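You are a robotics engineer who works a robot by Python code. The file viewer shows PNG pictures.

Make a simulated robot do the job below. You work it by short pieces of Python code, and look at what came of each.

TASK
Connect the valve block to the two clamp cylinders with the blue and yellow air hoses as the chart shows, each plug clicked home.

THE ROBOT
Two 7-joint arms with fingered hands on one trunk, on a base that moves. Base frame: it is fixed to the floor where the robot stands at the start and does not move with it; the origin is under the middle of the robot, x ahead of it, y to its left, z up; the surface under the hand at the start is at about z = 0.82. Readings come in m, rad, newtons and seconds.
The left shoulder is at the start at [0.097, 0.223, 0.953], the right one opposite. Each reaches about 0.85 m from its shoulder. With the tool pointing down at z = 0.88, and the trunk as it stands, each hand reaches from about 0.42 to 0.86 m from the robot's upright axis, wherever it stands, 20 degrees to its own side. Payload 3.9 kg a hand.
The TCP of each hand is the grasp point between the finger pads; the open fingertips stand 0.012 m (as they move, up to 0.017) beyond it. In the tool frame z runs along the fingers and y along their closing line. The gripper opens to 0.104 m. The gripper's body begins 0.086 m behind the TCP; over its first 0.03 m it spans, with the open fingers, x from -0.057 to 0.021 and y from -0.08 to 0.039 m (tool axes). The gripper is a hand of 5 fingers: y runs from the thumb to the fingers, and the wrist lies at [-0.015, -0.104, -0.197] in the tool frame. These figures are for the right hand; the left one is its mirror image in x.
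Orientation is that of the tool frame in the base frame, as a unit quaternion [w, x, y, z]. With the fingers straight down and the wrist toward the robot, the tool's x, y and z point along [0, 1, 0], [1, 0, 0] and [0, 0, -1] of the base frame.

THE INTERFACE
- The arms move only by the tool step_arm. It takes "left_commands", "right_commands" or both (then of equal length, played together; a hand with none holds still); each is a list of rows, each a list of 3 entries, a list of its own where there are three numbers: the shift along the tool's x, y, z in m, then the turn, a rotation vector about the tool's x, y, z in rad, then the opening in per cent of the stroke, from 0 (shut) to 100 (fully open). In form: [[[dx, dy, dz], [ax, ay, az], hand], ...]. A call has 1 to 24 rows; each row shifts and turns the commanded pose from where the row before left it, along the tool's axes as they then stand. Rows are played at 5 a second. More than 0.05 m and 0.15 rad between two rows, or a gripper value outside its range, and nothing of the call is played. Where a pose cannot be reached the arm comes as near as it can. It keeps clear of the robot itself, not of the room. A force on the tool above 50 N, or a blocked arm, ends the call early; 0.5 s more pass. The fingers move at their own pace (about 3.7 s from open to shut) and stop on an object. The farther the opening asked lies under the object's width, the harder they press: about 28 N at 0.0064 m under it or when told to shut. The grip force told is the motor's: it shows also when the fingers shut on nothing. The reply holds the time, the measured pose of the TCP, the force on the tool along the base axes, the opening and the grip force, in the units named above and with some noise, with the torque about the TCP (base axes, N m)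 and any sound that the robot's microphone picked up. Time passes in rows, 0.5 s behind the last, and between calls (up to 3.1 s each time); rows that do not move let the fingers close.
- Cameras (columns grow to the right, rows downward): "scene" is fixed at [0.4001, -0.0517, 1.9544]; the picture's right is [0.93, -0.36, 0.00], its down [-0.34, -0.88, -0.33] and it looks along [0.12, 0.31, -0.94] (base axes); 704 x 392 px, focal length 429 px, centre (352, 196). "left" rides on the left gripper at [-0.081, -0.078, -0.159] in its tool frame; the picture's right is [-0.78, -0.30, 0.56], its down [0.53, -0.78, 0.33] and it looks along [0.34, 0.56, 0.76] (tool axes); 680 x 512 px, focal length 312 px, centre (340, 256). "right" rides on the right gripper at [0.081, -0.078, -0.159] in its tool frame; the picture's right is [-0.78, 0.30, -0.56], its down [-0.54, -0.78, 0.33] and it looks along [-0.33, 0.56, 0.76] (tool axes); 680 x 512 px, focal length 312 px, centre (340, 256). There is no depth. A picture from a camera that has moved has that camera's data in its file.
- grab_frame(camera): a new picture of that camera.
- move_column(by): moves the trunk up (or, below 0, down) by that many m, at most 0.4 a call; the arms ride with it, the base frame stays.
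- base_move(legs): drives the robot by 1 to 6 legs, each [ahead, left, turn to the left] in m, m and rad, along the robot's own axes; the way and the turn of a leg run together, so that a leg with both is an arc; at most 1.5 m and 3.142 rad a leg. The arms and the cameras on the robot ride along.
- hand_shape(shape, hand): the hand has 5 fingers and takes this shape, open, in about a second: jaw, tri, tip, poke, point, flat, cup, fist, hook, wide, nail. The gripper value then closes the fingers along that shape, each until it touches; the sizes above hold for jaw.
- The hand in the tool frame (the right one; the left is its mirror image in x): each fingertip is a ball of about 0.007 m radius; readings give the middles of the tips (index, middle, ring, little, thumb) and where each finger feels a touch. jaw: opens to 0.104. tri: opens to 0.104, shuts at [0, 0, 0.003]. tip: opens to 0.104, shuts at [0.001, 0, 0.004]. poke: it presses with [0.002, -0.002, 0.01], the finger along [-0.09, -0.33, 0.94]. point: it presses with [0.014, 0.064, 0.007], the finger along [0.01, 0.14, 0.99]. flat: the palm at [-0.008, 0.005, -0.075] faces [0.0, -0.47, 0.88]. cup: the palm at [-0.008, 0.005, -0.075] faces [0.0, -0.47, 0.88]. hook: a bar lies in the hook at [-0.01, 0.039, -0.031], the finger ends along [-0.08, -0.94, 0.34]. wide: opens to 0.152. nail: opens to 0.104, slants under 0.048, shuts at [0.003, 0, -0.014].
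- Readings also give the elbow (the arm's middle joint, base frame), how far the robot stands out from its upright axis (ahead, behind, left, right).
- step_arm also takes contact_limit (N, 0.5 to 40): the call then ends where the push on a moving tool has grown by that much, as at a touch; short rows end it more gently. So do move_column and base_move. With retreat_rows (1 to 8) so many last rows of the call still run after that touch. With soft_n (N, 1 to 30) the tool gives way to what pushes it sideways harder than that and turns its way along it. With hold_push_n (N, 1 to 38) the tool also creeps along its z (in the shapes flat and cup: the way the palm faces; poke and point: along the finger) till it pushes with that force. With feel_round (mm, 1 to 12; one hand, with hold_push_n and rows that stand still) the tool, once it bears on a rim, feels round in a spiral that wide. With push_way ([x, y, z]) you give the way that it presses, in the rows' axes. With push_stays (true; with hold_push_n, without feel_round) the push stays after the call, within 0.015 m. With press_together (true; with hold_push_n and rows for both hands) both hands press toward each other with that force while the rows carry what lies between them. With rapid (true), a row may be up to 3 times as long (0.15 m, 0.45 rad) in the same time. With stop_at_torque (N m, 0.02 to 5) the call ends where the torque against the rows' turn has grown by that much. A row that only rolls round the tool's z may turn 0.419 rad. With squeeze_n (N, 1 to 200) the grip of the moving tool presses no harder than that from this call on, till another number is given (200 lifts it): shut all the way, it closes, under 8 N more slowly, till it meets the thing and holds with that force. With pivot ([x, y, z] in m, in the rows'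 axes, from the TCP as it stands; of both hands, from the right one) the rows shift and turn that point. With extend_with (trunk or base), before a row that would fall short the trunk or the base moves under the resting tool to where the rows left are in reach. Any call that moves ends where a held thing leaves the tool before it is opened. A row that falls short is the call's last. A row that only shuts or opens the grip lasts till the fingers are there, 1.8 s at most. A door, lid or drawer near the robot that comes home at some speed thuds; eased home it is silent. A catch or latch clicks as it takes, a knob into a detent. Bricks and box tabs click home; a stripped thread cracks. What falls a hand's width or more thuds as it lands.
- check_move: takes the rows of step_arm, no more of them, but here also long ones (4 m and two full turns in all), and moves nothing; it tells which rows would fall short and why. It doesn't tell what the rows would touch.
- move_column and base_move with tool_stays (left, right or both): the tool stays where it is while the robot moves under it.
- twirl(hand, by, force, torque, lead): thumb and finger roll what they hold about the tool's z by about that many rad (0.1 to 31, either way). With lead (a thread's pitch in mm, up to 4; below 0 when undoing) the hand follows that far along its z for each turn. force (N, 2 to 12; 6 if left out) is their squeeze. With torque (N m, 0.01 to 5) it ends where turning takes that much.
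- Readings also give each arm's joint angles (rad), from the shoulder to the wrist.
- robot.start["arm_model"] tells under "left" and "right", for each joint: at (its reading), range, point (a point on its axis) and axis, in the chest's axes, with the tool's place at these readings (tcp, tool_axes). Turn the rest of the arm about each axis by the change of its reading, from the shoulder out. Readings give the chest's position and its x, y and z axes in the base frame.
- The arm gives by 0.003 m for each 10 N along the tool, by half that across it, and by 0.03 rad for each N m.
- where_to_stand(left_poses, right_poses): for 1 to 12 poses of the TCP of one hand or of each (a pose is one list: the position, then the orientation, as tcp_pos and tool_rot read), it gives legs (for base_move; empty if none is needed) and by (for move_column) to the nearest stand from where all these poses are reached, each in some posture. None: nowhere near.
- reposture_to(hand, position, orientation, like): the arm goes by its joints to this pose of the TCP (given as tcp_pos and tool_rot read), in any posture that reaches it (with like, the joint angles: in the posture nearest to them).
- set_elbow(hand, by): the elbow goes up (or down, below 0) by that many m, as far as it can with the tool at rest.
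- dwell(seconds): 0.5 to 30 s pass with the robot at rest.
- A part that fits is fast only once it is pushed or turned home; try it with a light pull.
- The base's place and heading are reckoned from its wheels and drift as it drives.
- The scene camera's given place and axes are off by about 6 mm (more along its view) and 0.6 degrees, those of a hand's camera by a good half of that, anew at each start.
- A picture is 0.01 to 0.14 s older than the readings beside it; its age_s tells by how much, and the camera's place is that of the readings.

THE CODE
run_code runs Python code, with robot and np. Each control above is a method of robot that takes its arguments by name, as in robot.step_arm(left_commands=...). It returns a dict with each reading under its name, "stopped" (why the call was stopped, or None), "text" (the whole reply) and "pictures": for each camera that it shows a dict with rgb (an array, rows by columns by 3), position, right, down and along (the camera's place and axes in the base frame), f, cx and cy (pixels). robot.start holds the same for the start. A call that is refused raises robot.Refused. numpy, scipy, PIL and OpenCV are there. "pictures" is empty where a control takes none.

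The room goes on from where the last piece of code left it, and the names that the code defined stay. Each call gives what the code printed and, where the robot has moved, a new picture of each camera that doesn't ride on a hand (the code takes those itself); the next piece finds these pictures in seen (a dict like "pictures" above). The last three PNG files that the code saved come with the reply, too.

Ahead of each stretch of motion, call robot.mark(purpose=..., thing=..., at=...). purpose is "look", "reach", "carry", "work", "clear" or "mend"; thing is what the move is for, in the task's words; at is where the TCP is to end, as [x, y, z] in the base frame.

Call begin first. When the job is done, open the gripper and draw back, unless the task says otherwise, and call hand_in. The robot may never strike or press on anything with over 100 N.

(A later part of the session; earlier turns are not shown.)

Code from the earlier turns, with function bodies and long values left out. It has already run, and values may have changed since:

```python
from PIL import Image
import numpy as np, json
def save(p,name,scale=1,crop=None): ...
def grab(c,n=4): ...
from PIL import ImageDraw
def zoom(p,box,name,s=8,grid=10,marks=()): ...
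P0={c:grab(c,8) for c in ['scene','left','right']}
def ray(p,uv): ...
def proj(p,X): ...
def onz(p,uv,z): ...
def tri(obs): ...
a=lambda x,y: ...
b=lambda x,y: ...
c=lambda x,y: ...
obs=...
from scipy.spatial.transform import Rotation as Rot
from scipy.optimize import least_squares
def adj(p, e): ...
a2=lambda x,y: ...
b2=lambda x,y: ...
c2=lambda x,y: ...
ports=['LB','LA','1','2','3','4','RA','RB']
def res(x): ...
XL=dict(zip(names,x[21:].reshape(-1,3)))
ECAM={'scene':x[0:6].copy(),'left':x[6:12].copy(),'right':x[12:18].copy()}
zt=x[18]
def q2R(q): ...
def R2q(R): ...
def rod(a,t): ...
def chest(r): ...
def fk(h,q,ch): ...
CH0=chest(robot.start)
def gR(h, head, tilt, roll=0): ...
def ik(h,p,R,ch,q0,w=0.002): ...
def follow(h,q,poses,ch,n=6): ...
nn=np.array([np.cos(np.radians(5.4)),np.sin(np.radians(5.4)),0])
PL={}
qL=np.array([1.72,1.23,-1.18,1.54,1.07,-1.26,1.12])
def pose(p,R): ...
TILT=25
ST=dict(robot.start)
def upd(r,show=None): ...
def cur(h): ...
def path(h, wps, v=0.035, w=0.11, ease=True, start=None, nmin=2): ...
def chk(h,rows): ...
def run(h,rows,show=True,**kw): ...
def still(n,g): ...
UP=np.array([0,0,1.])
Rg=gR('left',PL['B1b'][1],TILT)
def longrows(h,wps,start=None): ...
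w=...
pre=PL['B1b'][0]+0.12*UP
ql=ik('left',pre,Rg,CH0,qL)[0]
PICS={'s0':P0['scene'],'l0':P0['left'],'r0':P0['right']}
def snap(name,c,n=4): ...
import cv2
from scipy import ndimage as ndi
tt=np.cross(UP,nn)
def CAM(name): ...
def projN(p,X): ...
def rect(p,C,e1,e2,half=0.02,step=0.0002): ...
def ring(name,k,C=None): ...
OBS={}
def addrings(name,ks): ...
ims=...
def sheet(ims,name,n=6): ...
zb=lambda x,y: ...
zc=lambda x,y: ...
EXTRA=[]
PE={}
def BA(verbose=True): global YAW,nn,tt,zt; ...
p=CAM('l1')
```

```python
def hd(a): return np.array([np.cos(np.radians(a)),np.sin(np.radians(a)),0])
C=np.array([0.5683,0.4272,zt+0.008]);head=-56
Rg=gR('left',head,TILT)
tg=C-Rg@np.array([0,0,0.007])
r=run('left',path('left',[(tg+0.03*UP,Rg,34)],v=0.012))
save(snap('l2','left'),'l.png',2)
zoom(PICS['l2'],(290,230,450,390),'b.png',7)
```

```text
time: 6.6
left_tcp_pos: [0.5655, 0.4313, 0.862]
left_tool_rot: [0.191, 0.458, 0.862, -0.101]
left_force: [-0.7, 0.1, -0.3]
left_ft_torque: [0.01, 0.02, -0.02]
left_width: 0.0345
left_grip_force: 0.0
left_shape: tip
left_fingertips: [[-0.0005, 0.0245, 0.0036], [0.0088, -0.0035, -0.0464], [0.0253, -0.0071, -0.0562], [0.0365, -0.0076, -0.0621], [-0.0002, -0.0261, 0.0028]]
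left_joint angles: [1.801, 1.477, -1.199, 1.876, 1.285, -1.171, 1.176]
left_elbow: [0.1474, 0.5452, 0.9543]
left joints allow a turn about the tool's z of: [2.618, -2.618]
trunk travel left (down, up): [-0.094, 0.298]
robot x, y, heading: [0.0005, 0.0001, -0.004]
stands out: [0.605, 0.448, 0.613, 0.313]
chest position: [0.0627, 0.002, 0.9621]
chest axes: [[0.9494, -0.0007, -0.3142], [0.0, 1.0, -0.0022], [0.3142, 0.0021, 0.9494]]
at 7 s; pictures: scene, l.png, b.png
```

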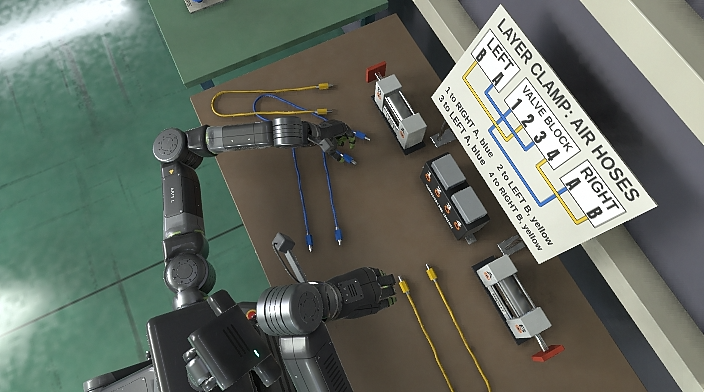

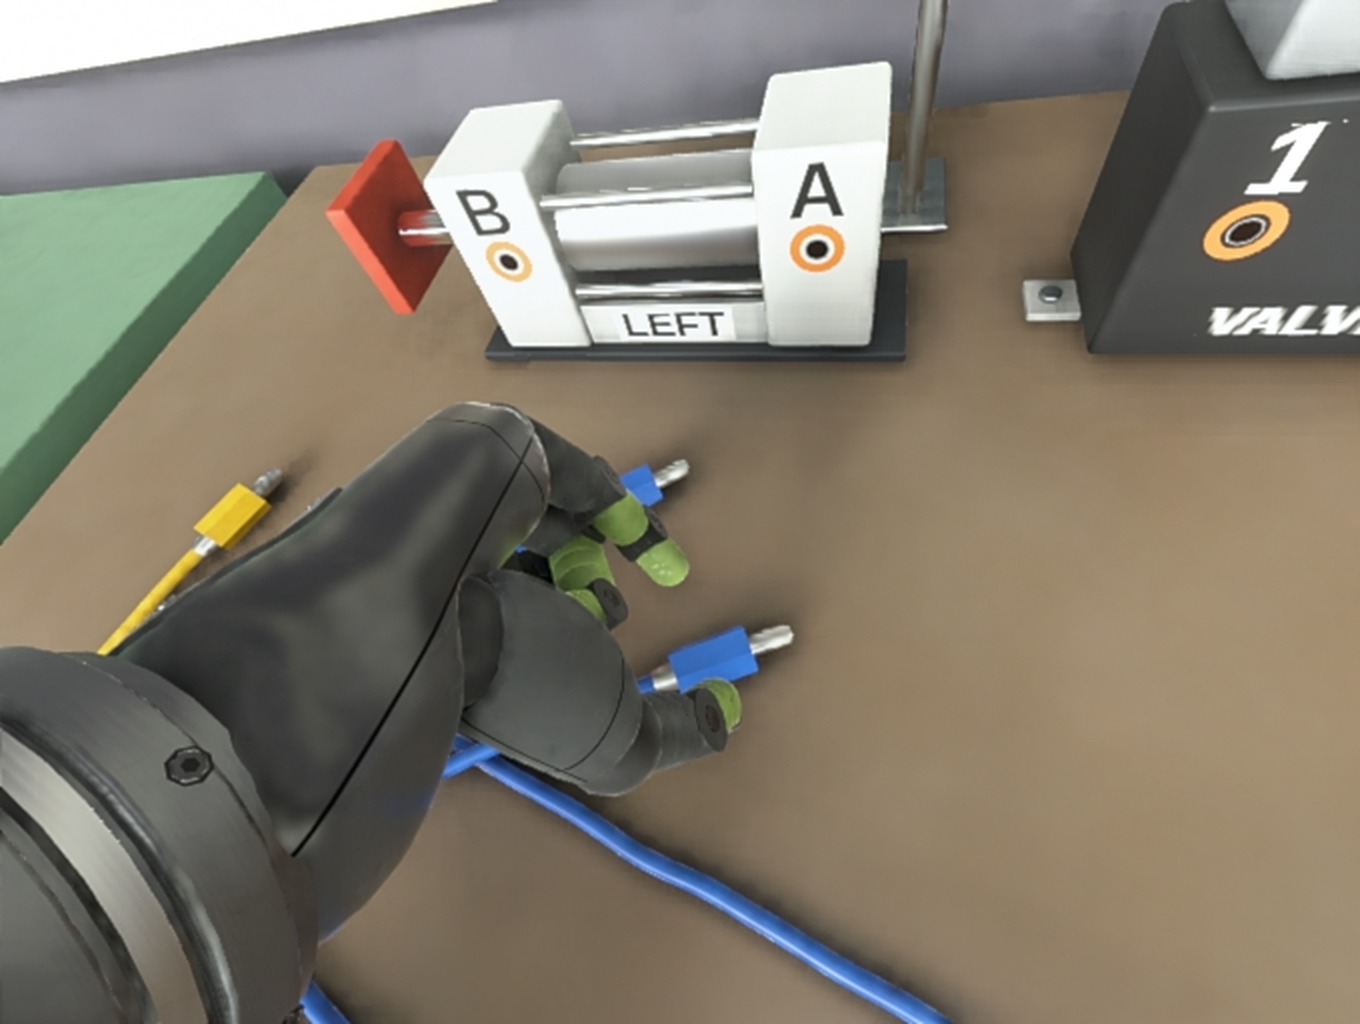

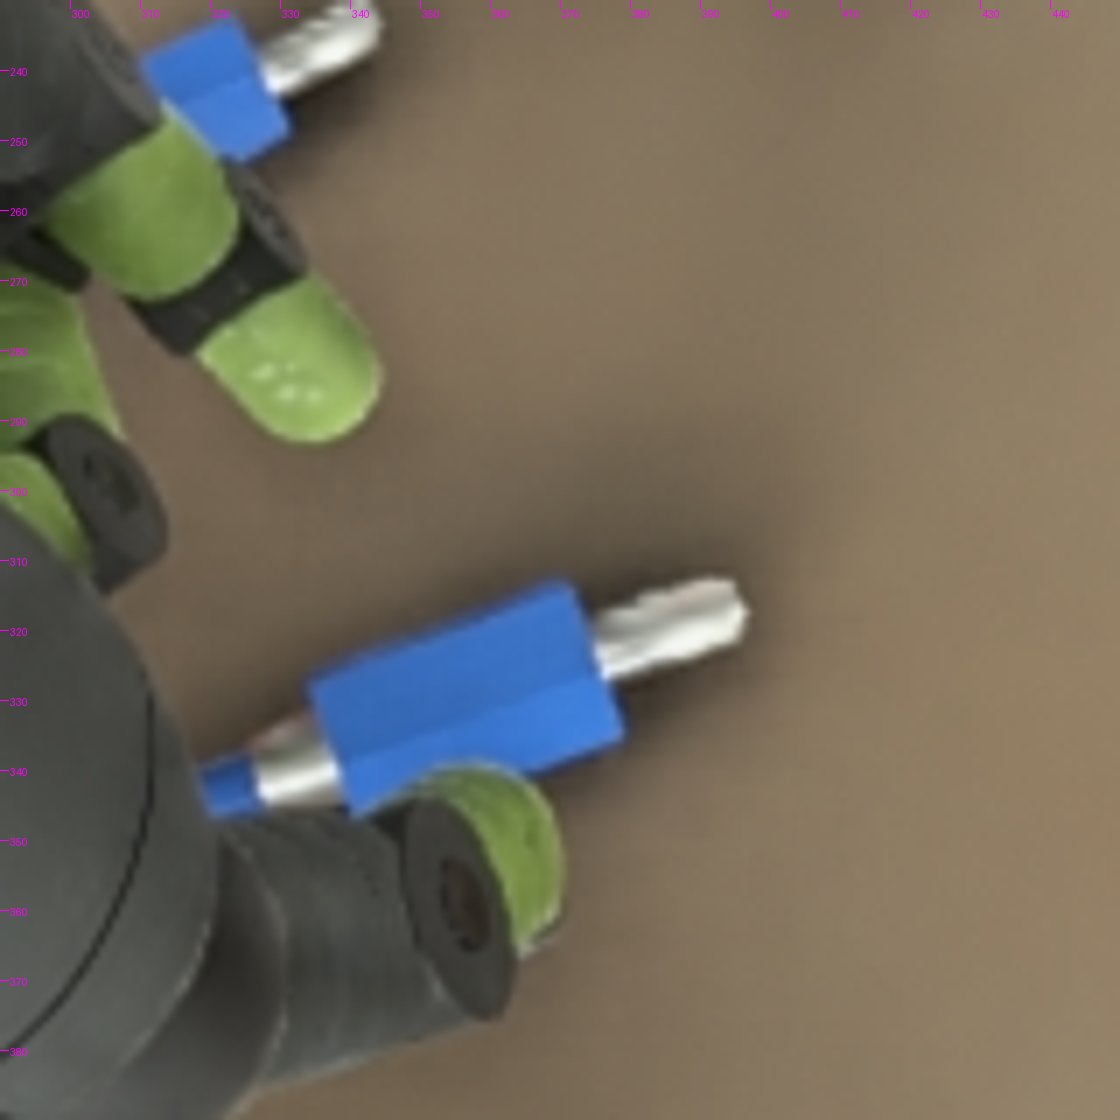

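```python
addrings('l2',['LB','LA','1'])
z2=lambda x,y:(290+x/7,230+y/7)
OBS[('l2','B1b_tip')]=np.array(z2(743,604));OBS[('l2','vb_bl')]=np.array([1088/2,352/2]);OBS[('l2','lc_base')]=np.array([906/2,361/2])
BA()
LB_,RH,LN,RN=0.028,0.00924,0.016,0.0039
def frame(d):
    e1=np.cross(UP,d);e1/=np.linalg.norm(e1);return e1,np.cross(d,e1)
def plugpts(C,d,roll=0):
    e1,e2=frame(d);an=np.radians(np.arange(6)*60+roll);hx=RH*(np.cos(an)[:,None]*e1+np.sin(an)[:,None]*e2)
    an=np.radians(np.arange(24)*15);ci=(np.cos(an)[:,None]*e1+np.sin(an)[:,None]*e2)
    F=C+d*LB_/2
    return np.vstack([F+hx,F-d*LB_+hx]),np.vstack([F+RN*ci,F+d*(LN-0.0015)+RN*ci,F+d*LN+0.0026*ci])
def hull(u): return u[cv2.convexHull(u.astype('f4'),returnPoints=False)[:,0]]
def overlay(name,C,d,roll=0,fn='a.png',half=50,s=10,pts=()):
    p=CAM(name);c_=proj(p,C+d*0.005);box=(int(c_[0]-half),int(c_[1]-half),int(c_[0]-half)+2*half,int(c_[1]-half)+2*half)
    im=Image.fromarray(p['rgb']).crop(box).resize((2*half*s,2*half*s),Image.BICUBIC);dr=ImageDraw.Draw(im)
    T=lambda u:[tuple(v) for v in (np.atleast_2d(u)-box[:2])*s]
    B,N=plugpts(C,d,roll);ub=projN(p,B)
    for i in range(6):
        j=(i+1)%6;nrm=(B[i]+B[j])/2-(C+d*LB_/2)
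        if nrm@(p['position']-B[i])>0: dr.polygon(T(ub[[i,j,j+6,i+6]]),outline=(255,0,0))
    dr.polygon(T(hull(ub)),outline=(255,0,0));dr.polygon(T(hull(projN(p,N))),outline=(255,0,255))
    for X in pts:
        u,v=T(proj(p,X))[0];dr.line([(u-6,v),(u+6,v)],fill=(0,255,255));dr.line([(u,v-6),(u,v+6)],fill=(0,255,255))
    dr.text((4,4),'%s box %s s %d'%(name,box,s),fill=(255,255,255))
    if fn: im.save(fn)
    return np.array(im)
def feat(p,col):
    f=p['rgb'].astype('f4');r_,g_,b_=f[...,0],f[...,1],f[...,2]
    body=np.clip((b_-r_+25)/130,0,1) if col=='blue' else np.clip(((r_+g_)/2-b_-40)/95,0,1)*np.clip((r_-g_+14)/12,0,1)
    nose=np.clip((np.minimum(r_,b_)-0.75*np.maximum(r_,b_))/22,0,1)*np.clip((g_-60)/50,0,1)
    return body,nose
def edge_score(F,poly,off=1.2,keep=None):
    P_=[];N_=[];W=[];c_=poly.mean(0)
    for i in range(len(poly)):
        a_,b_=poly[i],poly[(i+1)%len(poly)];l=np.linalg.norm(b_-a_)
        if l<1e-6:continue
        m=12 if l>3 else 1;t=(np.arange(m)+.5)/m;n_=np.array([b_[1]-a_[1],a_[0]-b_[0]])/l
        if n_@(a_-c_)<0:n_=-n_
        P_.append(a_+t[:,None]*(b_-a_));N_.append(np.tile(n_,(m,1)));W.append(np.full(m,l/m))
    P_,N_,W=np.vstack(P_),np.vstack(N_),np.concatenate(W)
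    sm=lambda u:ndi.map_coordinates(F,[u[:,1]-.5,u[:,0]-.5],order=1,mode='nearest')
    return (W*(sm(P_-off*N_)-sm(P_+off*N_))).sum()
from scipy.optimize import minimize
def pscore(p,Fs,C,d,roll,off,wn=1):
    B,N=plugpts(C,d,roll);s=edge_score(Fs[0],hull(projN(p,B)),off)
    return s+(wn*edge_score(Fs[1],hull(projN(p,N)),off) if wn else 0)
def fit_table(name,col,C,head):
    p=CAM(name);Fs=feat(p,col);x=np.array([C[0]*1e3,C[1]*1e3,head/2])
    for off in [4,2,0.9]:
        x=minimize(lambda x:-pscore(p,Fs,np.array([x[0]/1e3,x[1]/1e3,zt+.008]),hd(2*x[2]),0,off),x,method='Nelder-Mead',options=dict(initial_simplex=np.vstack([x,x+np.eye(3)*off*0.7]),xatol=.02,fatol=.01)).x
    return np.array([x[0]/1e3,x[1]/1e3,zt+.008]),2*x[2]
def tipsW(h):
    p,R=cur(h);return p+np.array(ST[h+'_fingertips'])@R.T
for nm in ['l1','l2']:
    C1,h1=fit_table(nm,'blue',C,head);print(C1,h1)
overlay('l2',C1,hd(h1),half=60,s=9,pts=tipsW('left')[[0,4]]);
```

```text
l2 LB [254.5767 131.1524] pred diff [-0.9954 -2.8084]
l2 LA [408.5974 124.7248] pred diff [ 0.0705 -2.9747]
l2 1 [622.4705 115.8477] pred diff [ 1.9944 -3.5415]
cost 18.5 n 109 g [0.8198 0.8781 0.8278 0.0973 0.7637] sd [0.0029 0.0027 0.003  0.0037 0.0028] yaw 5.577522005686869
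scene [-0.0014  0.0004  0.0053  0.0007 -0.0036 -0.0031] [0.0044 0.0041 0.0042 0.0036 0.004  0.0038]
left [-0.0006  0.0018 -0.0008  0.001  -0.0056  0.0024] [0.002  0.0018 0.0028 0.0027 0.0026 0.0028]
right [-0.0035 -0.0012 -0.0025  0.0023 -0.0044 -0.0044] [0.0025 0.0022 0.0027 0.0038 0.0035 0.003 ]
LB [0.7128 0.5587 0.8782] 0.4868
LA [0.7263 0.4202 0.8782] 0.3476
1 [0.7403 0.2763 0.8781] 0.203
2 [0.7451 0.2267 0.8781] 0.1532
3 [0.75   0.177  0.8781] 0.1033
4 [0.7549 0.1272 0.8782] 0.0532
RA [ 0.769  -0.017   0.8782] -0.0917
RB [ 0.7825 -0.1552  0.8781] -0.2305
[0.5662 0.4285 0.8278] -55.51861383973316
[0.5669 0.4289 0.8278] -54.99878909111719
at 7 s; pictures: a.png
```

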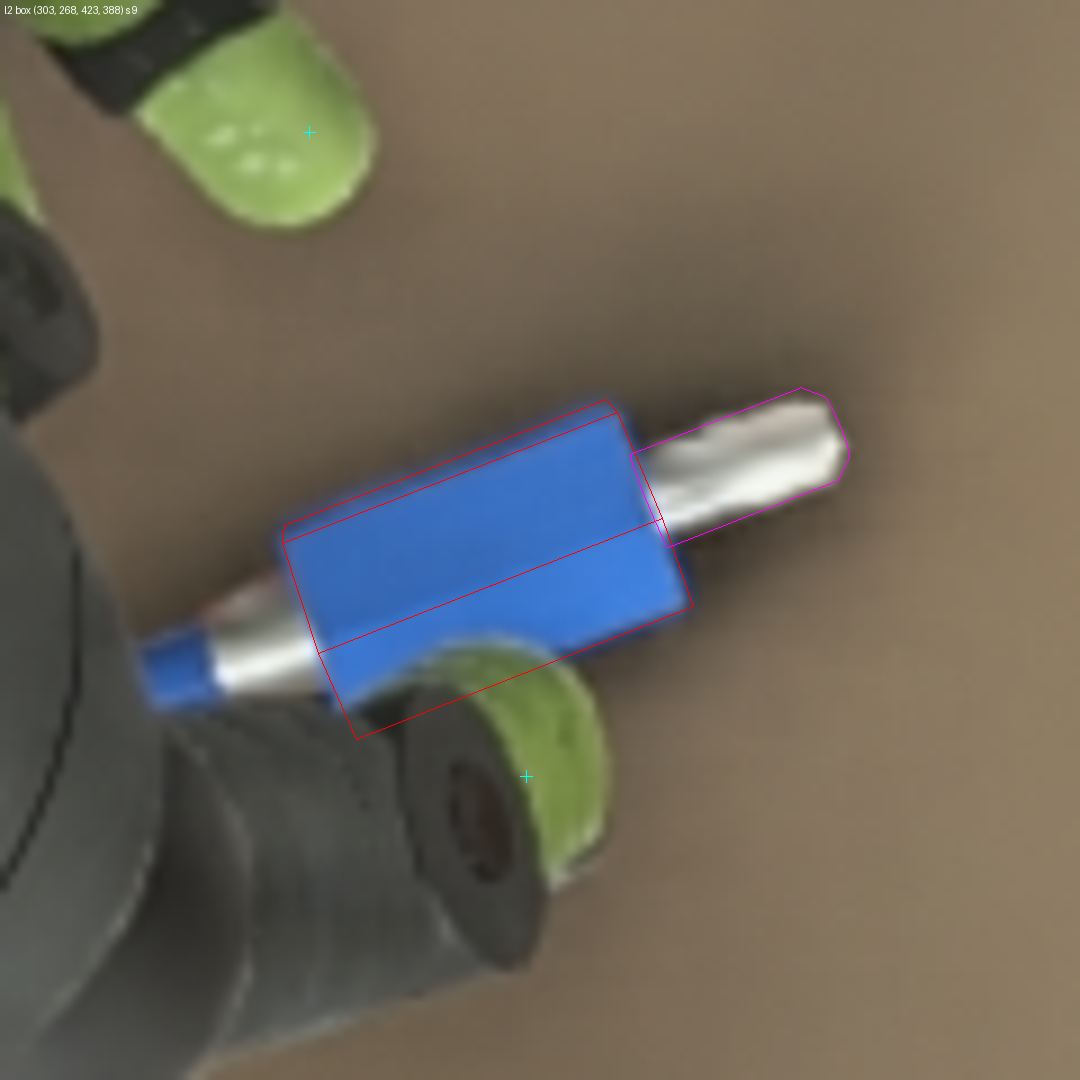

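```python
RN=0.0035
Rg=gR('left',h1,TILT);C=C1
tg=C-0.0005*hd(h1)-Rg@np.array([0,-0.0007,0.0033])
def line(R,vec,n,g): return [[(R.T@np.array(vec)/n).tolist(),[0,0,0],float(g)] for _ in range(n)]
rows=path('left',[(tg+0.005*UP,Rg,34)],v=0.006,ease=False)+line(Rg,-0.011*UP,11,34)
r=run('left',rows,contact_limit=2.5)
print(r['stopped'],tg,tipsW('left')[[0,4]])
snap('l3','left');overlay('l3',C,hd(h1),half=60,s=9,pts=tipsW('left')[[0,4]]);
```

```text
time: 9.4
left_tcp_pos: [0.567, 0.4303, 0.8335]
left_tool_rot: [0.19, 0.451, 0.866, -0.101]
left_force: [0.9, -0.4, 1.6]
left_ft_torque: [0.05, -0.02, 0.01]
left_width: 0.0351
left_grip_force: 0.1
left_shape: tip
left_fingertips: [[-0.0005, 0.0245, 0.0036], [0.0088, -0.0035, -0.0464], [0.0253, -0.0071, -0.0562], [0.0365, -0.0076, -0.0621], [-0.0002, -0.0261, 0.0028]]
left_touch: [[0.0058, 0.0259, 0.0107], -, -, -, [0.0058, -0.0281, 0.0111]]
left_joint angles: [1.738, 1.492, -1.229, 1.899, 1.234, -1.096, 1.227]
left_elbow: [0.143, 0.548, 0.949]
left joints allow a turn about the tool's z of: [2.793, -2.443]
trunk travel left (down, up): [-0.091, 0.3]
robot x, y, heading: [0.0005, 0.0001, -0.004]
stands out: [0.606, 0.448, 0.614, 0.313]
chest position: [0.0626, 0.0018, 0.962]
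chest axes: [[0.9494, -0.0007, -0.3141], [0.0, 1.0, -0.002], [0.3141, 0.0019, 0.9494]]
stopped in row 11 (left hand): the force on the tool changed by as much as was asked; the commanded pose now lies on the row's line, as far along as the tool got
stopped in row 11 (left hand): the force on the tool changed by as much as was asked; the commanded pose now lies on the row's line, as far along as the tool got [0.5664 0.4309 0.8308] [[0.5882 0.4427 0.8304]
 [0.5464 0.4142 0.8311]]
at 9 s; pictures: scene, a.png
```

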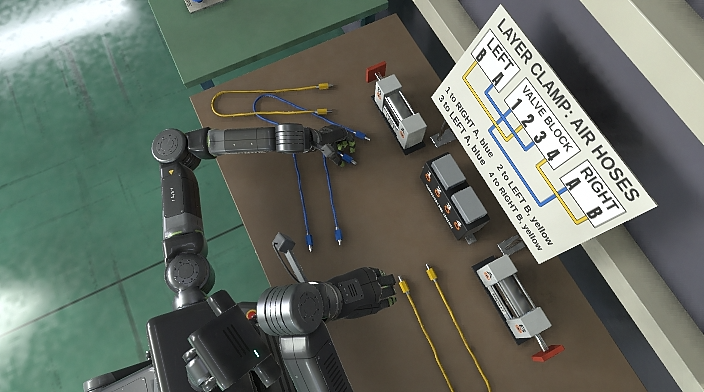

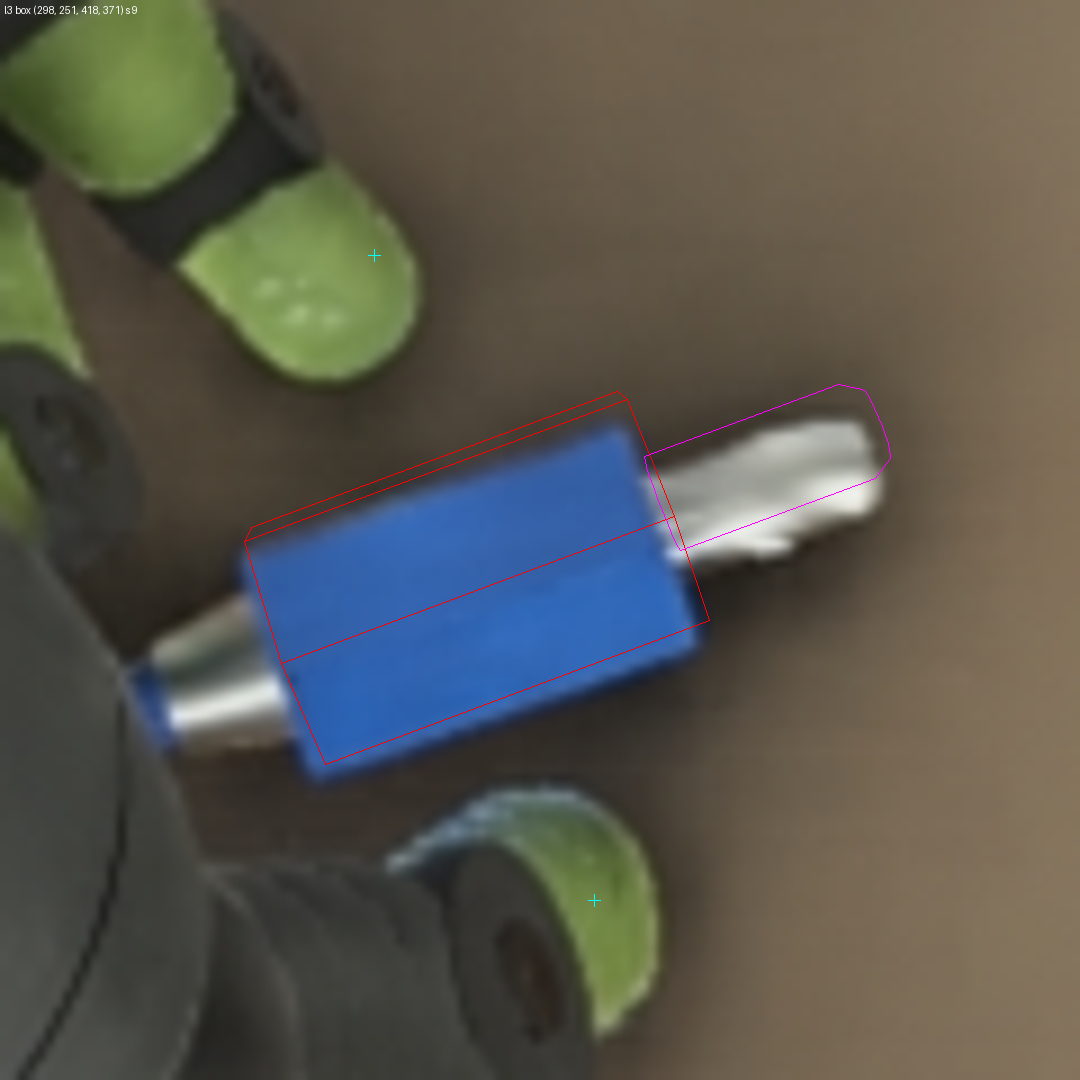

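```python
for i in range(5):
    r=robot.grab_frame(camera='left');p=r['pictures']['left'];print(p['position'],p['right'],p['along'])
print(r.keys())
for k in ['l1','l2','l3']:
    p=PICS[k];t,R=p['tcp'];print(R.T@(p['position']-t),R.T@p['right'],R.T@p['along'])
p=robot.start['pictures']['left'];t,R=np.array(robot.start['left_tcp_pos']),q2R(robot.start['left_tool_rot']);print(R.T@(p['position']-t),R.T@p['right'],R.T@p['along'])
```

```text
[0.507  0.3807 1.0119] [ 0.2962 -0.9387 -0.1763] [ 0.4635  0.3028 -0.8328]
[0.507  0.3807 1.0119] [ 0.2962 -0.9387 -0.1763] [ 0.4635  0.3028 -0.8328]
[0.507  0.3807 1.0119] [ 0.2962 -0.9387 -0.1763] [ 0.4635  0.3028 -0.8328]
[0.507  0.3807 1.0119] [ 0.2962 -0.9387 -0.1763] [ 0.4635  0.3028 -0.8328]
[0.507  0.3807 1.0119] [ 0.2962 -0.9387 -0.1763] [ 0.4635  0.3028 -0.8328]
dict_keys(['stopped', 'text', 'taken', 'pictures'])
[-0.0812 -0.0775 -0.1593] [-0.777  -0.2943  0.5564] [0.3352 0.5548 0.7615]
[-0.0838 -0.0777 -0.1602] [-0.7757 -0.2962  0.5572] [0.3343 0.556  0.7611]
[-0.0806 -0.0782 -0.159 ] [-0.7776 -0.2941  0.5557] [0.3336 0.5563 0.7611]
[-0.0817 -0.0793 -0.1572] [-0.7763 -0.297   0.5561] [0.334  0.5545 0.7622]
at 9 s; pictures: none, as the robot has not moved
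```

```python
r=run('left',still(2,0),squeeze_n=22)
snap('l4','left');overlay('l4',C,hd(h1),half=60,s=9,pts=tipsW('left')[[0,4]]);
```

```text
time: 11.4
left_tcp_pos: [0.5664, 0.4307, 0.8326]
left_tool_rot: [0.191, 0.45, 0.866, -0.102]
left_force: [0.9, -1.3, 2.1]
left_mean force: [0.11, 0.0, 2.2]
left_ft_torque: [0.01, 0.0, -0.02]
left_width: 0.0141
left_grip_force: 5.3
left_shape: tip
left_fingertips: [[-0.0009, 0.0111, 0.0043], [0.0084, -0.0037, -0.0536], [0.0251, -0.0063, -0.0625], [0.0353, -0.0067, -0.0665], [0.0003, -0.0159, 0.0027]]
left_touch: [[0.0, 0.007, 0.0054], -, -, -, [0.002, -0.0109, 0.0046]]
left_joint angles: [1.738, 1.491, -1.227, 1.899, 1.234, -1.1, 1.229]
left_elbow: [0.143, 0.548, 0.949]
left joints allow a turn about the tool's z of: [2.793, -2.443]
trunk travel left (down, up): [-0.091, 0.3]
robot x, y, heading: [0.0005, 0.0001, -0.004]
stands out: [0.597, 0.448, 0.614, 0.313]
chest position: [0.0626, 0.0019, 0.962]
chest axes: [[0.9494, -0.0007, -0.3142], [0.0001, 1.0, -0.002], [0.3142, 0.0019, 0.9494]]
at 12 s; pictures: scene, a.png
```

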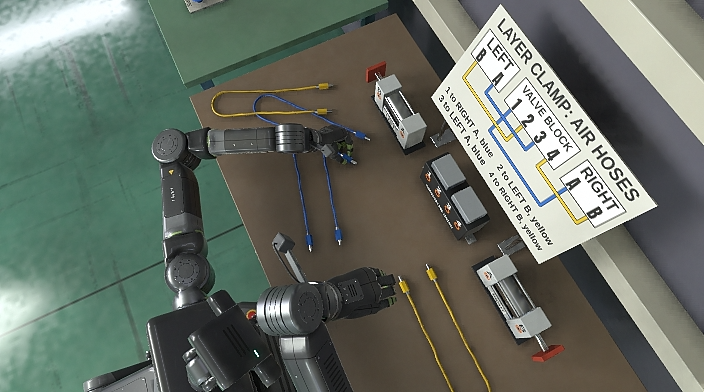

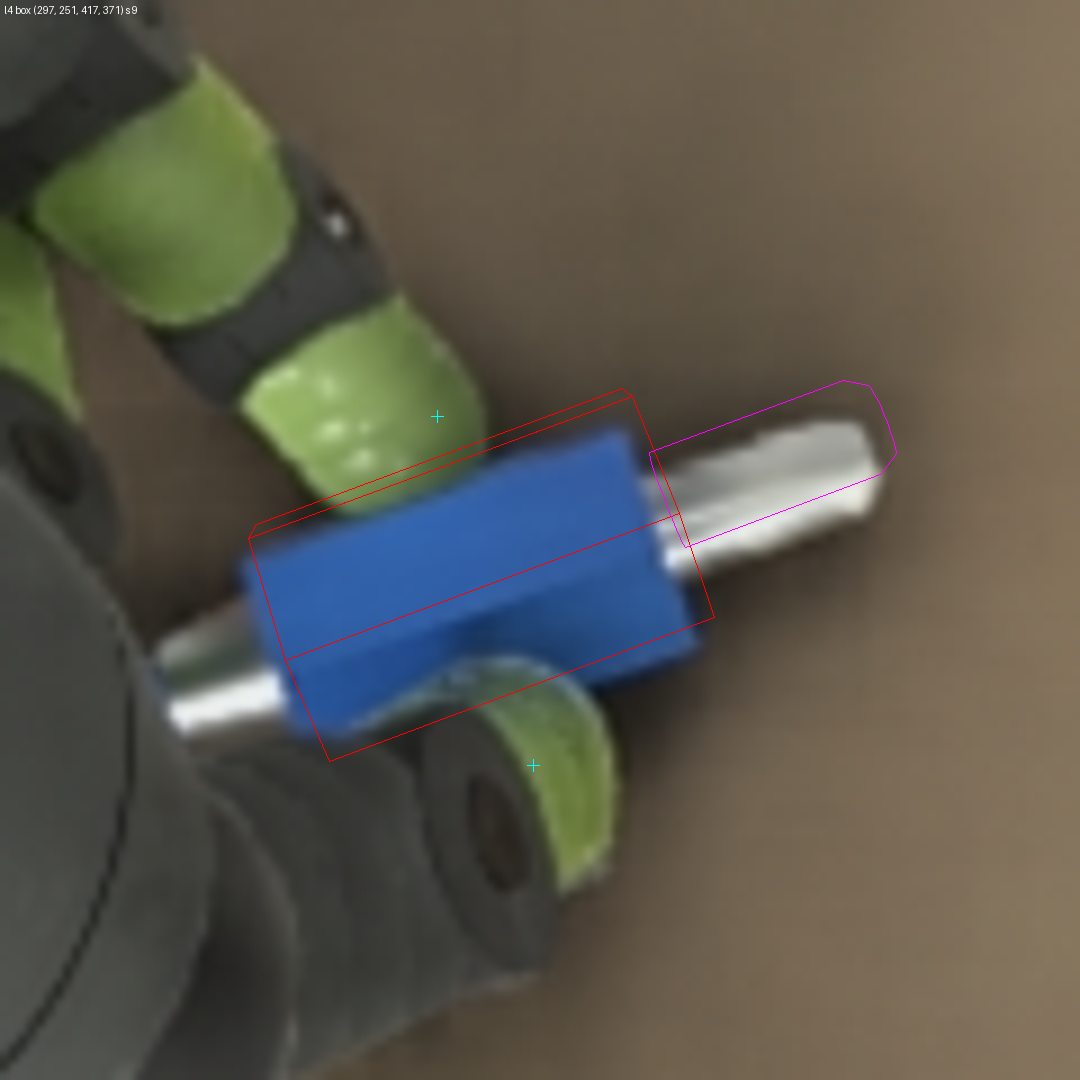

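```python
robot.mark(purpose='carry',thing='blue air hose plug to valve block port 3',at=[float(v) for v in XL['3']-0.045*nn])
r=run('left',still(1,0)+line(Rg,0.006*UP,2,0)+line(Rg,0.034*UP,3,0))
snap('l5','left');overlay('l5',C+0.04*UP,hd(h1),half=60,s=9,pts=tipsW('left')[[0,4]]);save(PICS['l5'],'l.png',2)
```

```text
time: 13.3
left_tcp_pos: [0.568, 0.4303, 0.8734]
left_tool_rot: [0.19, 0.451, 0.866, -0.101]
left_force: [0.2, 0.6, -0.1]
left_ft_torque: [0.0, 0.0, -0.01]
left_width: 0.015
left_grip_force: 5.1
left_shape: tip
left_fingertips: [[-0.0009, 0.0111, 0.0043], [0.0089, -0.0045, -0.0522], [0.0247, -0.006, -0.0596], [0.0355, -0.0064, -0.0654], [-0.0006, -0.0167, 0.0012]]
left_touch: [[-0.0003, 0.0069, 0.0059], -, -, -, [0.0009, -0.0114, 0.0051]]
left_joint angles: [1.799, 1.457, -1.157, 1.868, 1.283, -1.22, 1.189]
left_elbow: [0.1534, 0.5468, 0.9535]
left joints allow a turn about the tool's z of: [2.618, -2.618]
trunk travel left (down, up): [-0.091, 0.3]
robot x, y, heading: [0.0005, 0.0001, -0.004]
stands out: [0.598, 0.448, 0.613, 0.313]
chest position: [0.0628, 0.002, 0.962]
chest axes: [[0.9493, -0.0007, -0.3143], [0.0, 1.0, -0.0022], [0.3143, 0.0021, 0.9493]]
at 14 s; pictures: scene, a.png, l.png
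```

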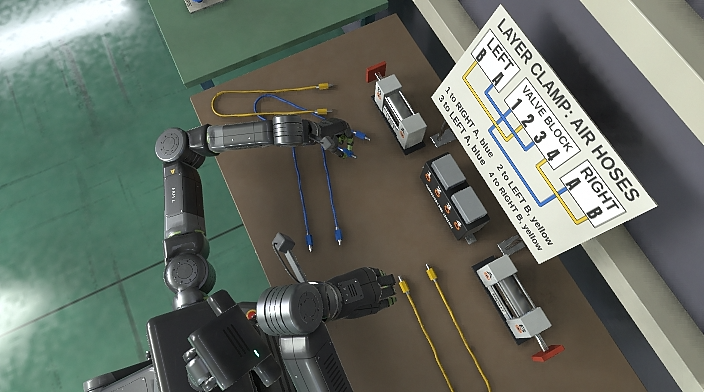

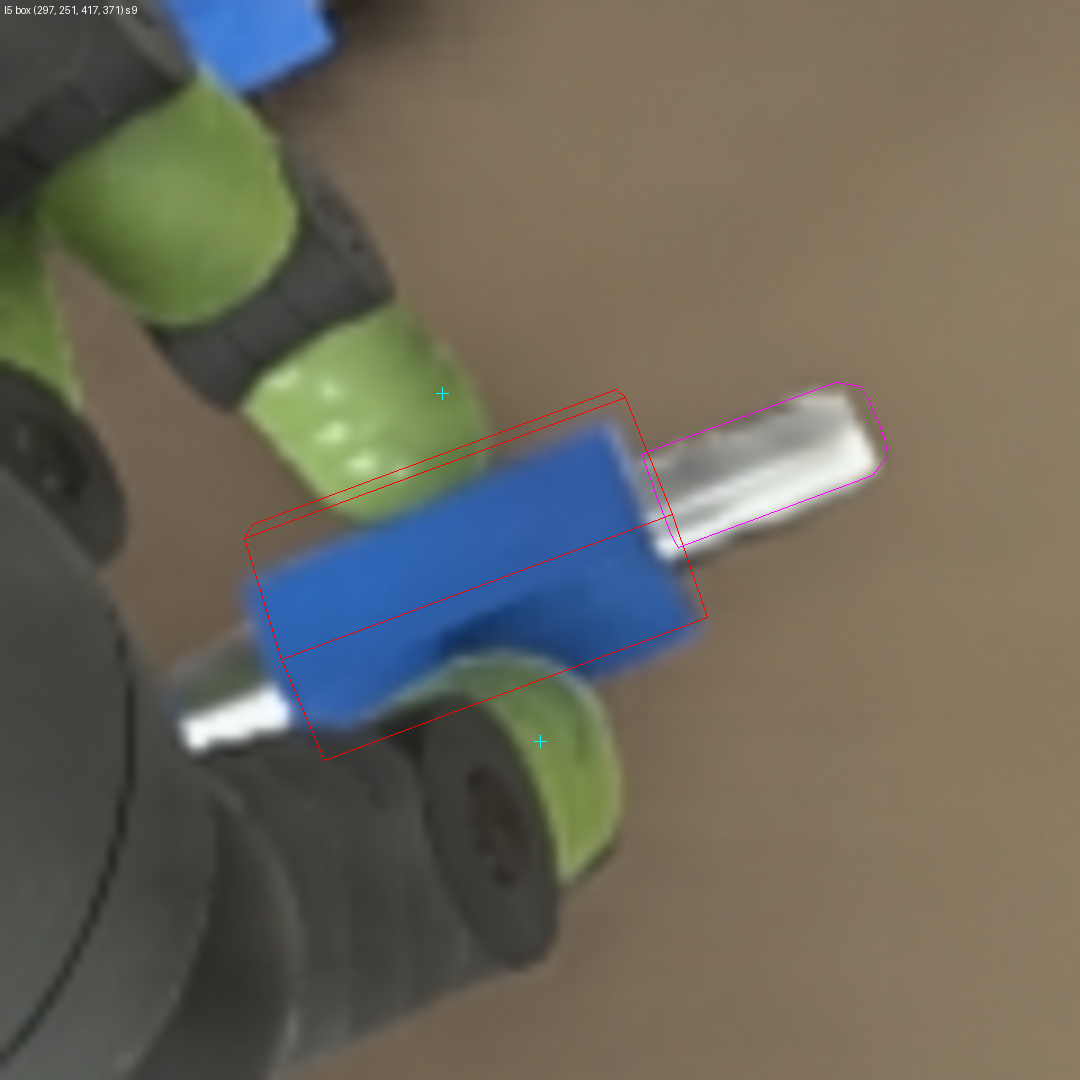

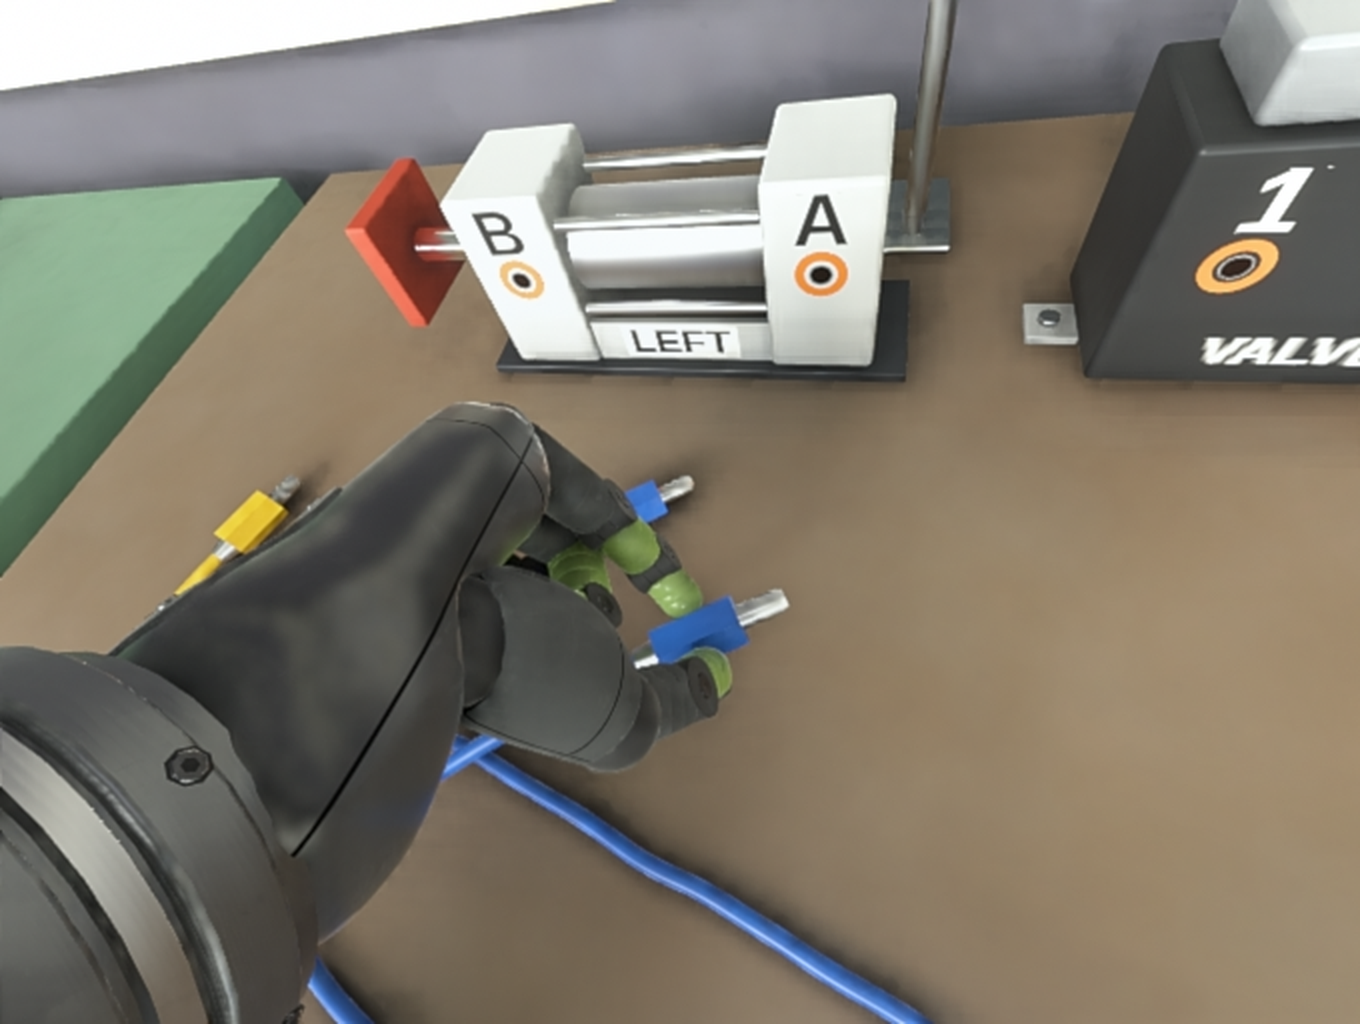

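```python
r=run('left',still(1,0)+line(Rg,0.01*UP,2,0),squeeze_n=200)
snap('l6','left');overlay('l6',C+0.05*UP,hd(h1),half=60,s=9,pts=tipsW('left')[[0,4]]);
```

```text
time: 14.8
left_tcp_pos: [0.5678, 0.4295, 0.8817]
left_tool_rot: [0.19, 0.451, 0.866, -0.101]
left_force: [-0.7, 0.5, 0.2]
left_ft_torque: [-0.03, 0.02, 0.03]
left_width: 0.0137
left_grip_force: 5.1
left_shape: tip
left_fingertips: [[-0.0009, 0.0111, 0.0043], [0.0092, -0.0026, -0.0525], [0.0247, -0.0056, -0.0612], [0.0366, -0.0073, -0.0664], [-0.0003, -0.0149, 0.0021]]
left_touch: [[-0.0004, 0.0054, 0.0064], -, -, -, [0.001, -0.0103, 0.0059]]
left_joint angles: [1.812, 1.45, -1.143, 1.859, 1.293, -1.244, 1.18]
left_elbow: [0.1546, 0.5455, 0.9564]
left joints allow a turn about the tool's z of: [2.618, -2.443]
trunk travel left (down, up): [-0.091, 0.3]
robot x, y, heading: [0.0005, 0.0001, -0.004]
stands out: [0.598, 0.448, 0.613, 0.313]
chest position: [0.0627, 0.002, 0.9621]
chest axes: [[0.9493, -0.0007, -0.3143], [0.0, 1.0, -0.0022], [0.3143, 0.0021, 0.9493]]
at 15 s; pictures: scene, a.png
```

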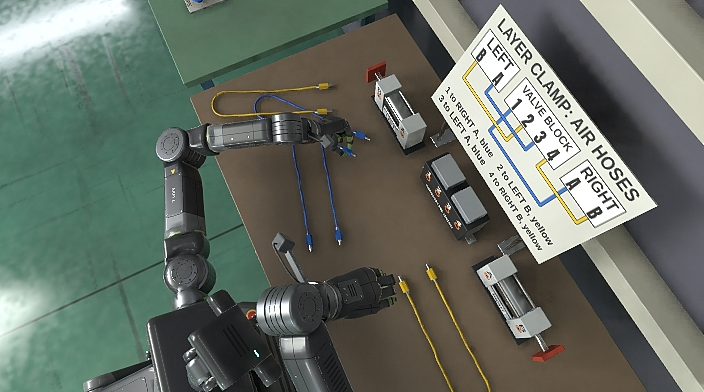

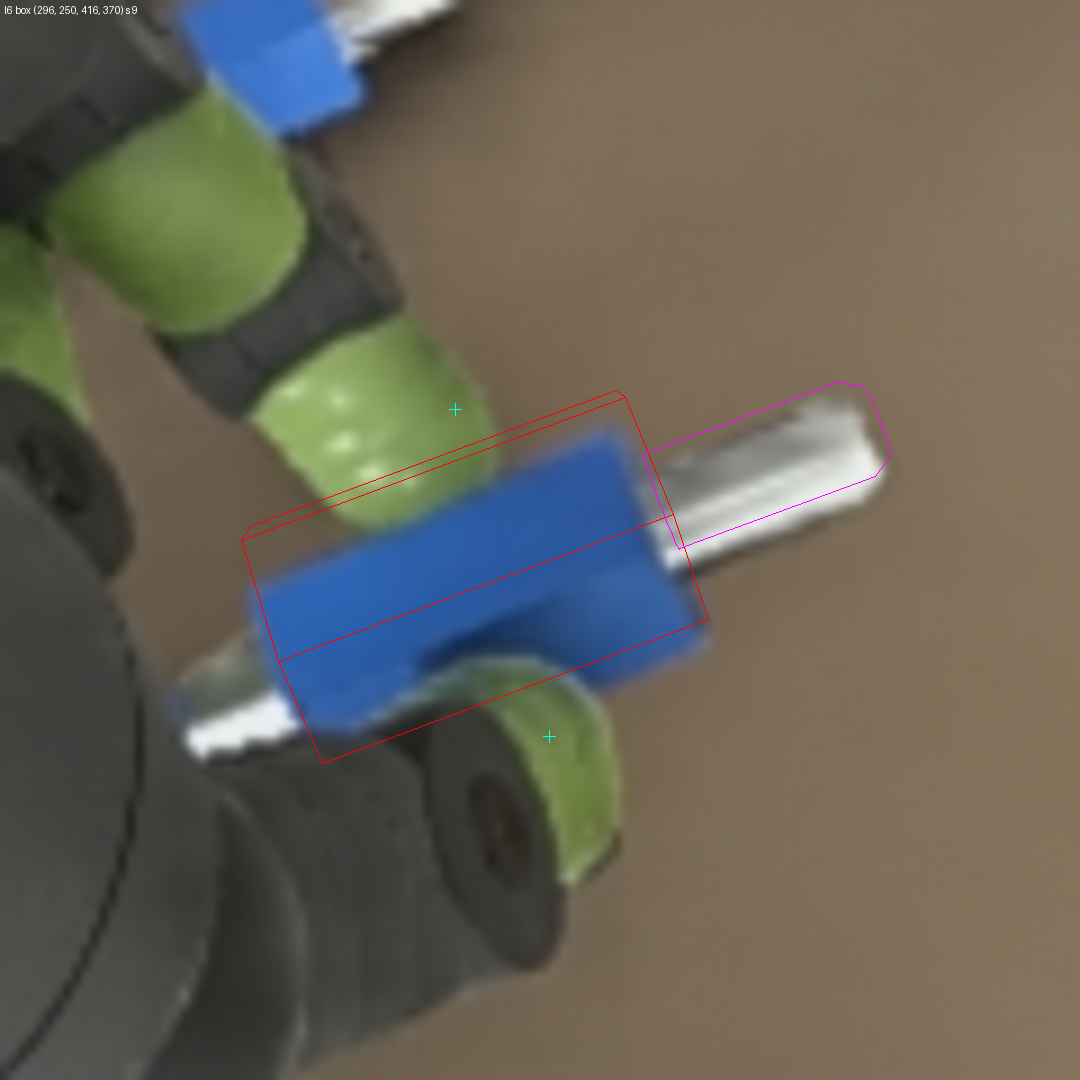

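```python
def dirv(h,pit): return hd(h)*np.cos(np.radians(pit))+UP*np.sin(np.radians(pit))
MOUNT={}
def mount(h):
    ts=[];Rs=[]
    for k,p in PICS.items():
        if p['cam']==h and 'tcp' in p:
            t,R=p['tcp'];ts.append(R.T@(p['position']-t));Rs.append(R.T@np.array([p['right'],p['down'],p['along']]).T)
    MOUNT[h]=(np.mean(ts,0),Rot.from_matrix(np.array(Rs)).mean().as_matrix());return np.array(ts)
print(mount('left'),MOUNT)
def fit_hand(name,col,C,head,pit,rolls=(0,20,40),ypl=None,verbose=True):
    p=CAM(name);Fs=feat(p,col);t,R=PICS[name]['tcp'];tp=PICS[name]['tips'];y0=(tp[0,1]+tp[4,1])/2 if ypl is None else ypl;out=[]
    def cost(x,off):
        C=x[:3]/1e3;return -pscore(p,Fs,C,dirv(2*x[3],3*x[4]),8*x[5],off)+0.5*(((R.T@(C-t))[1]-y0)/0.001)**2
    for ro in rolls:
        x=np.r_[np.array(C)*1e3,head/2,pit/3,ro/8]
        for off in [4,2,0.9]:
            s=minimize(cost,x,args=(off,),method='Nelder-Mead',options=dict(initial_simplex=np.vstack([x,x+np.eye(6)*off*0.6]),xatol=.05,fatol=.02,maxfev=350));x=s.x
        out.append((s.fun,x[:3]/1e3,2*x[3],3*x[4],8*x[5]))
        if verbose:print(round(s.fun,2),x[:3]/1e3,np.round([2*x[3],3*x[4],8*x[5]],1),'tool',R.T@(x[:3]/1e3-t))
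    return min(out,key=lambda o:o[0])[1:]
import time;t0=time.time()
for nm,dz,fn in [('l4',0,'a.png'),('l5',0.04,'b.png'),('l6',0.05,'c.png')]:
    Cq,hq,pq,rq=fit_hand(nm,'blue',C+dz*UP,h1,5);overlay(nm,Cq,dirv(hq,pq),rq,fn=fn,half=45,s=9)
print(time.time()-t0)
```

```text
[[-0.0812 -0.0775 -0.1593]
 [-0.0838 -0.0777 -0.1602]
 [-0.0806 -0.0782 -0.159 ]
 [-0.082  -0.0783 -0.1585]
 [-0.0811 -0.0797 -0.1597]
 [-0.0809 -0.0792 -0.1595]] {'left': (array([-0.0816, -0.0784, -0.1594]), array([[-0.7766,  0.5339,  0.3345],
       [-0.2947, -0.7771,  0.5562],
       [ 0.5568,  0.3334,  0.7608]]))}
-106.87 [0.565  0.4291 0.8268] [-55.9   1.4  55. ] tool [ 0.002  -0.002   0.0055]
-107.05 [0.5651 0.4292 0.8266] [-55.8   0.8  55. ] tool [ 0.0021 -0.0019  0.0057]
-107.02 [0.5652 0.4292 0.8264] [-55.7   0.4  55. ] tool [ 0.0022 -0.0018  0.0058]
-105.4 [0.5648 0.4285 0.8669] [-52.2   3.9  -5. ] tool [ 0.0031 -0.0036  0.0057]
-105.14 [0.5651 0.4287 0.8661] [-52.6   4.6  55. ] tool [ 0.0034 -0.0033  0.0065]
-105.32 [0.5646 0.4284 0.8674] [-52.1   3.8  54.9] tool [ 0.0029 -0.0038  0.0053]
-105.24 [0.5653 0.4286 0.8743] [-52.8   4.2  -5. ] tool [ 0.0038 -0.0025  0.0065]
-105.31 [0.5653 0.4286 0.8743] [-52.8   4.5  55.1] tool [ 0.0037 -0.0026  0.0064]
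-105.3 [0.5653 0.4286 0.8743] [-52.8   4.3  55. ] tool [ 0.0037 -0.0025  0.0065]
3.816486358642578
at 15 s; pictures: a.png, b.png, c.png
```

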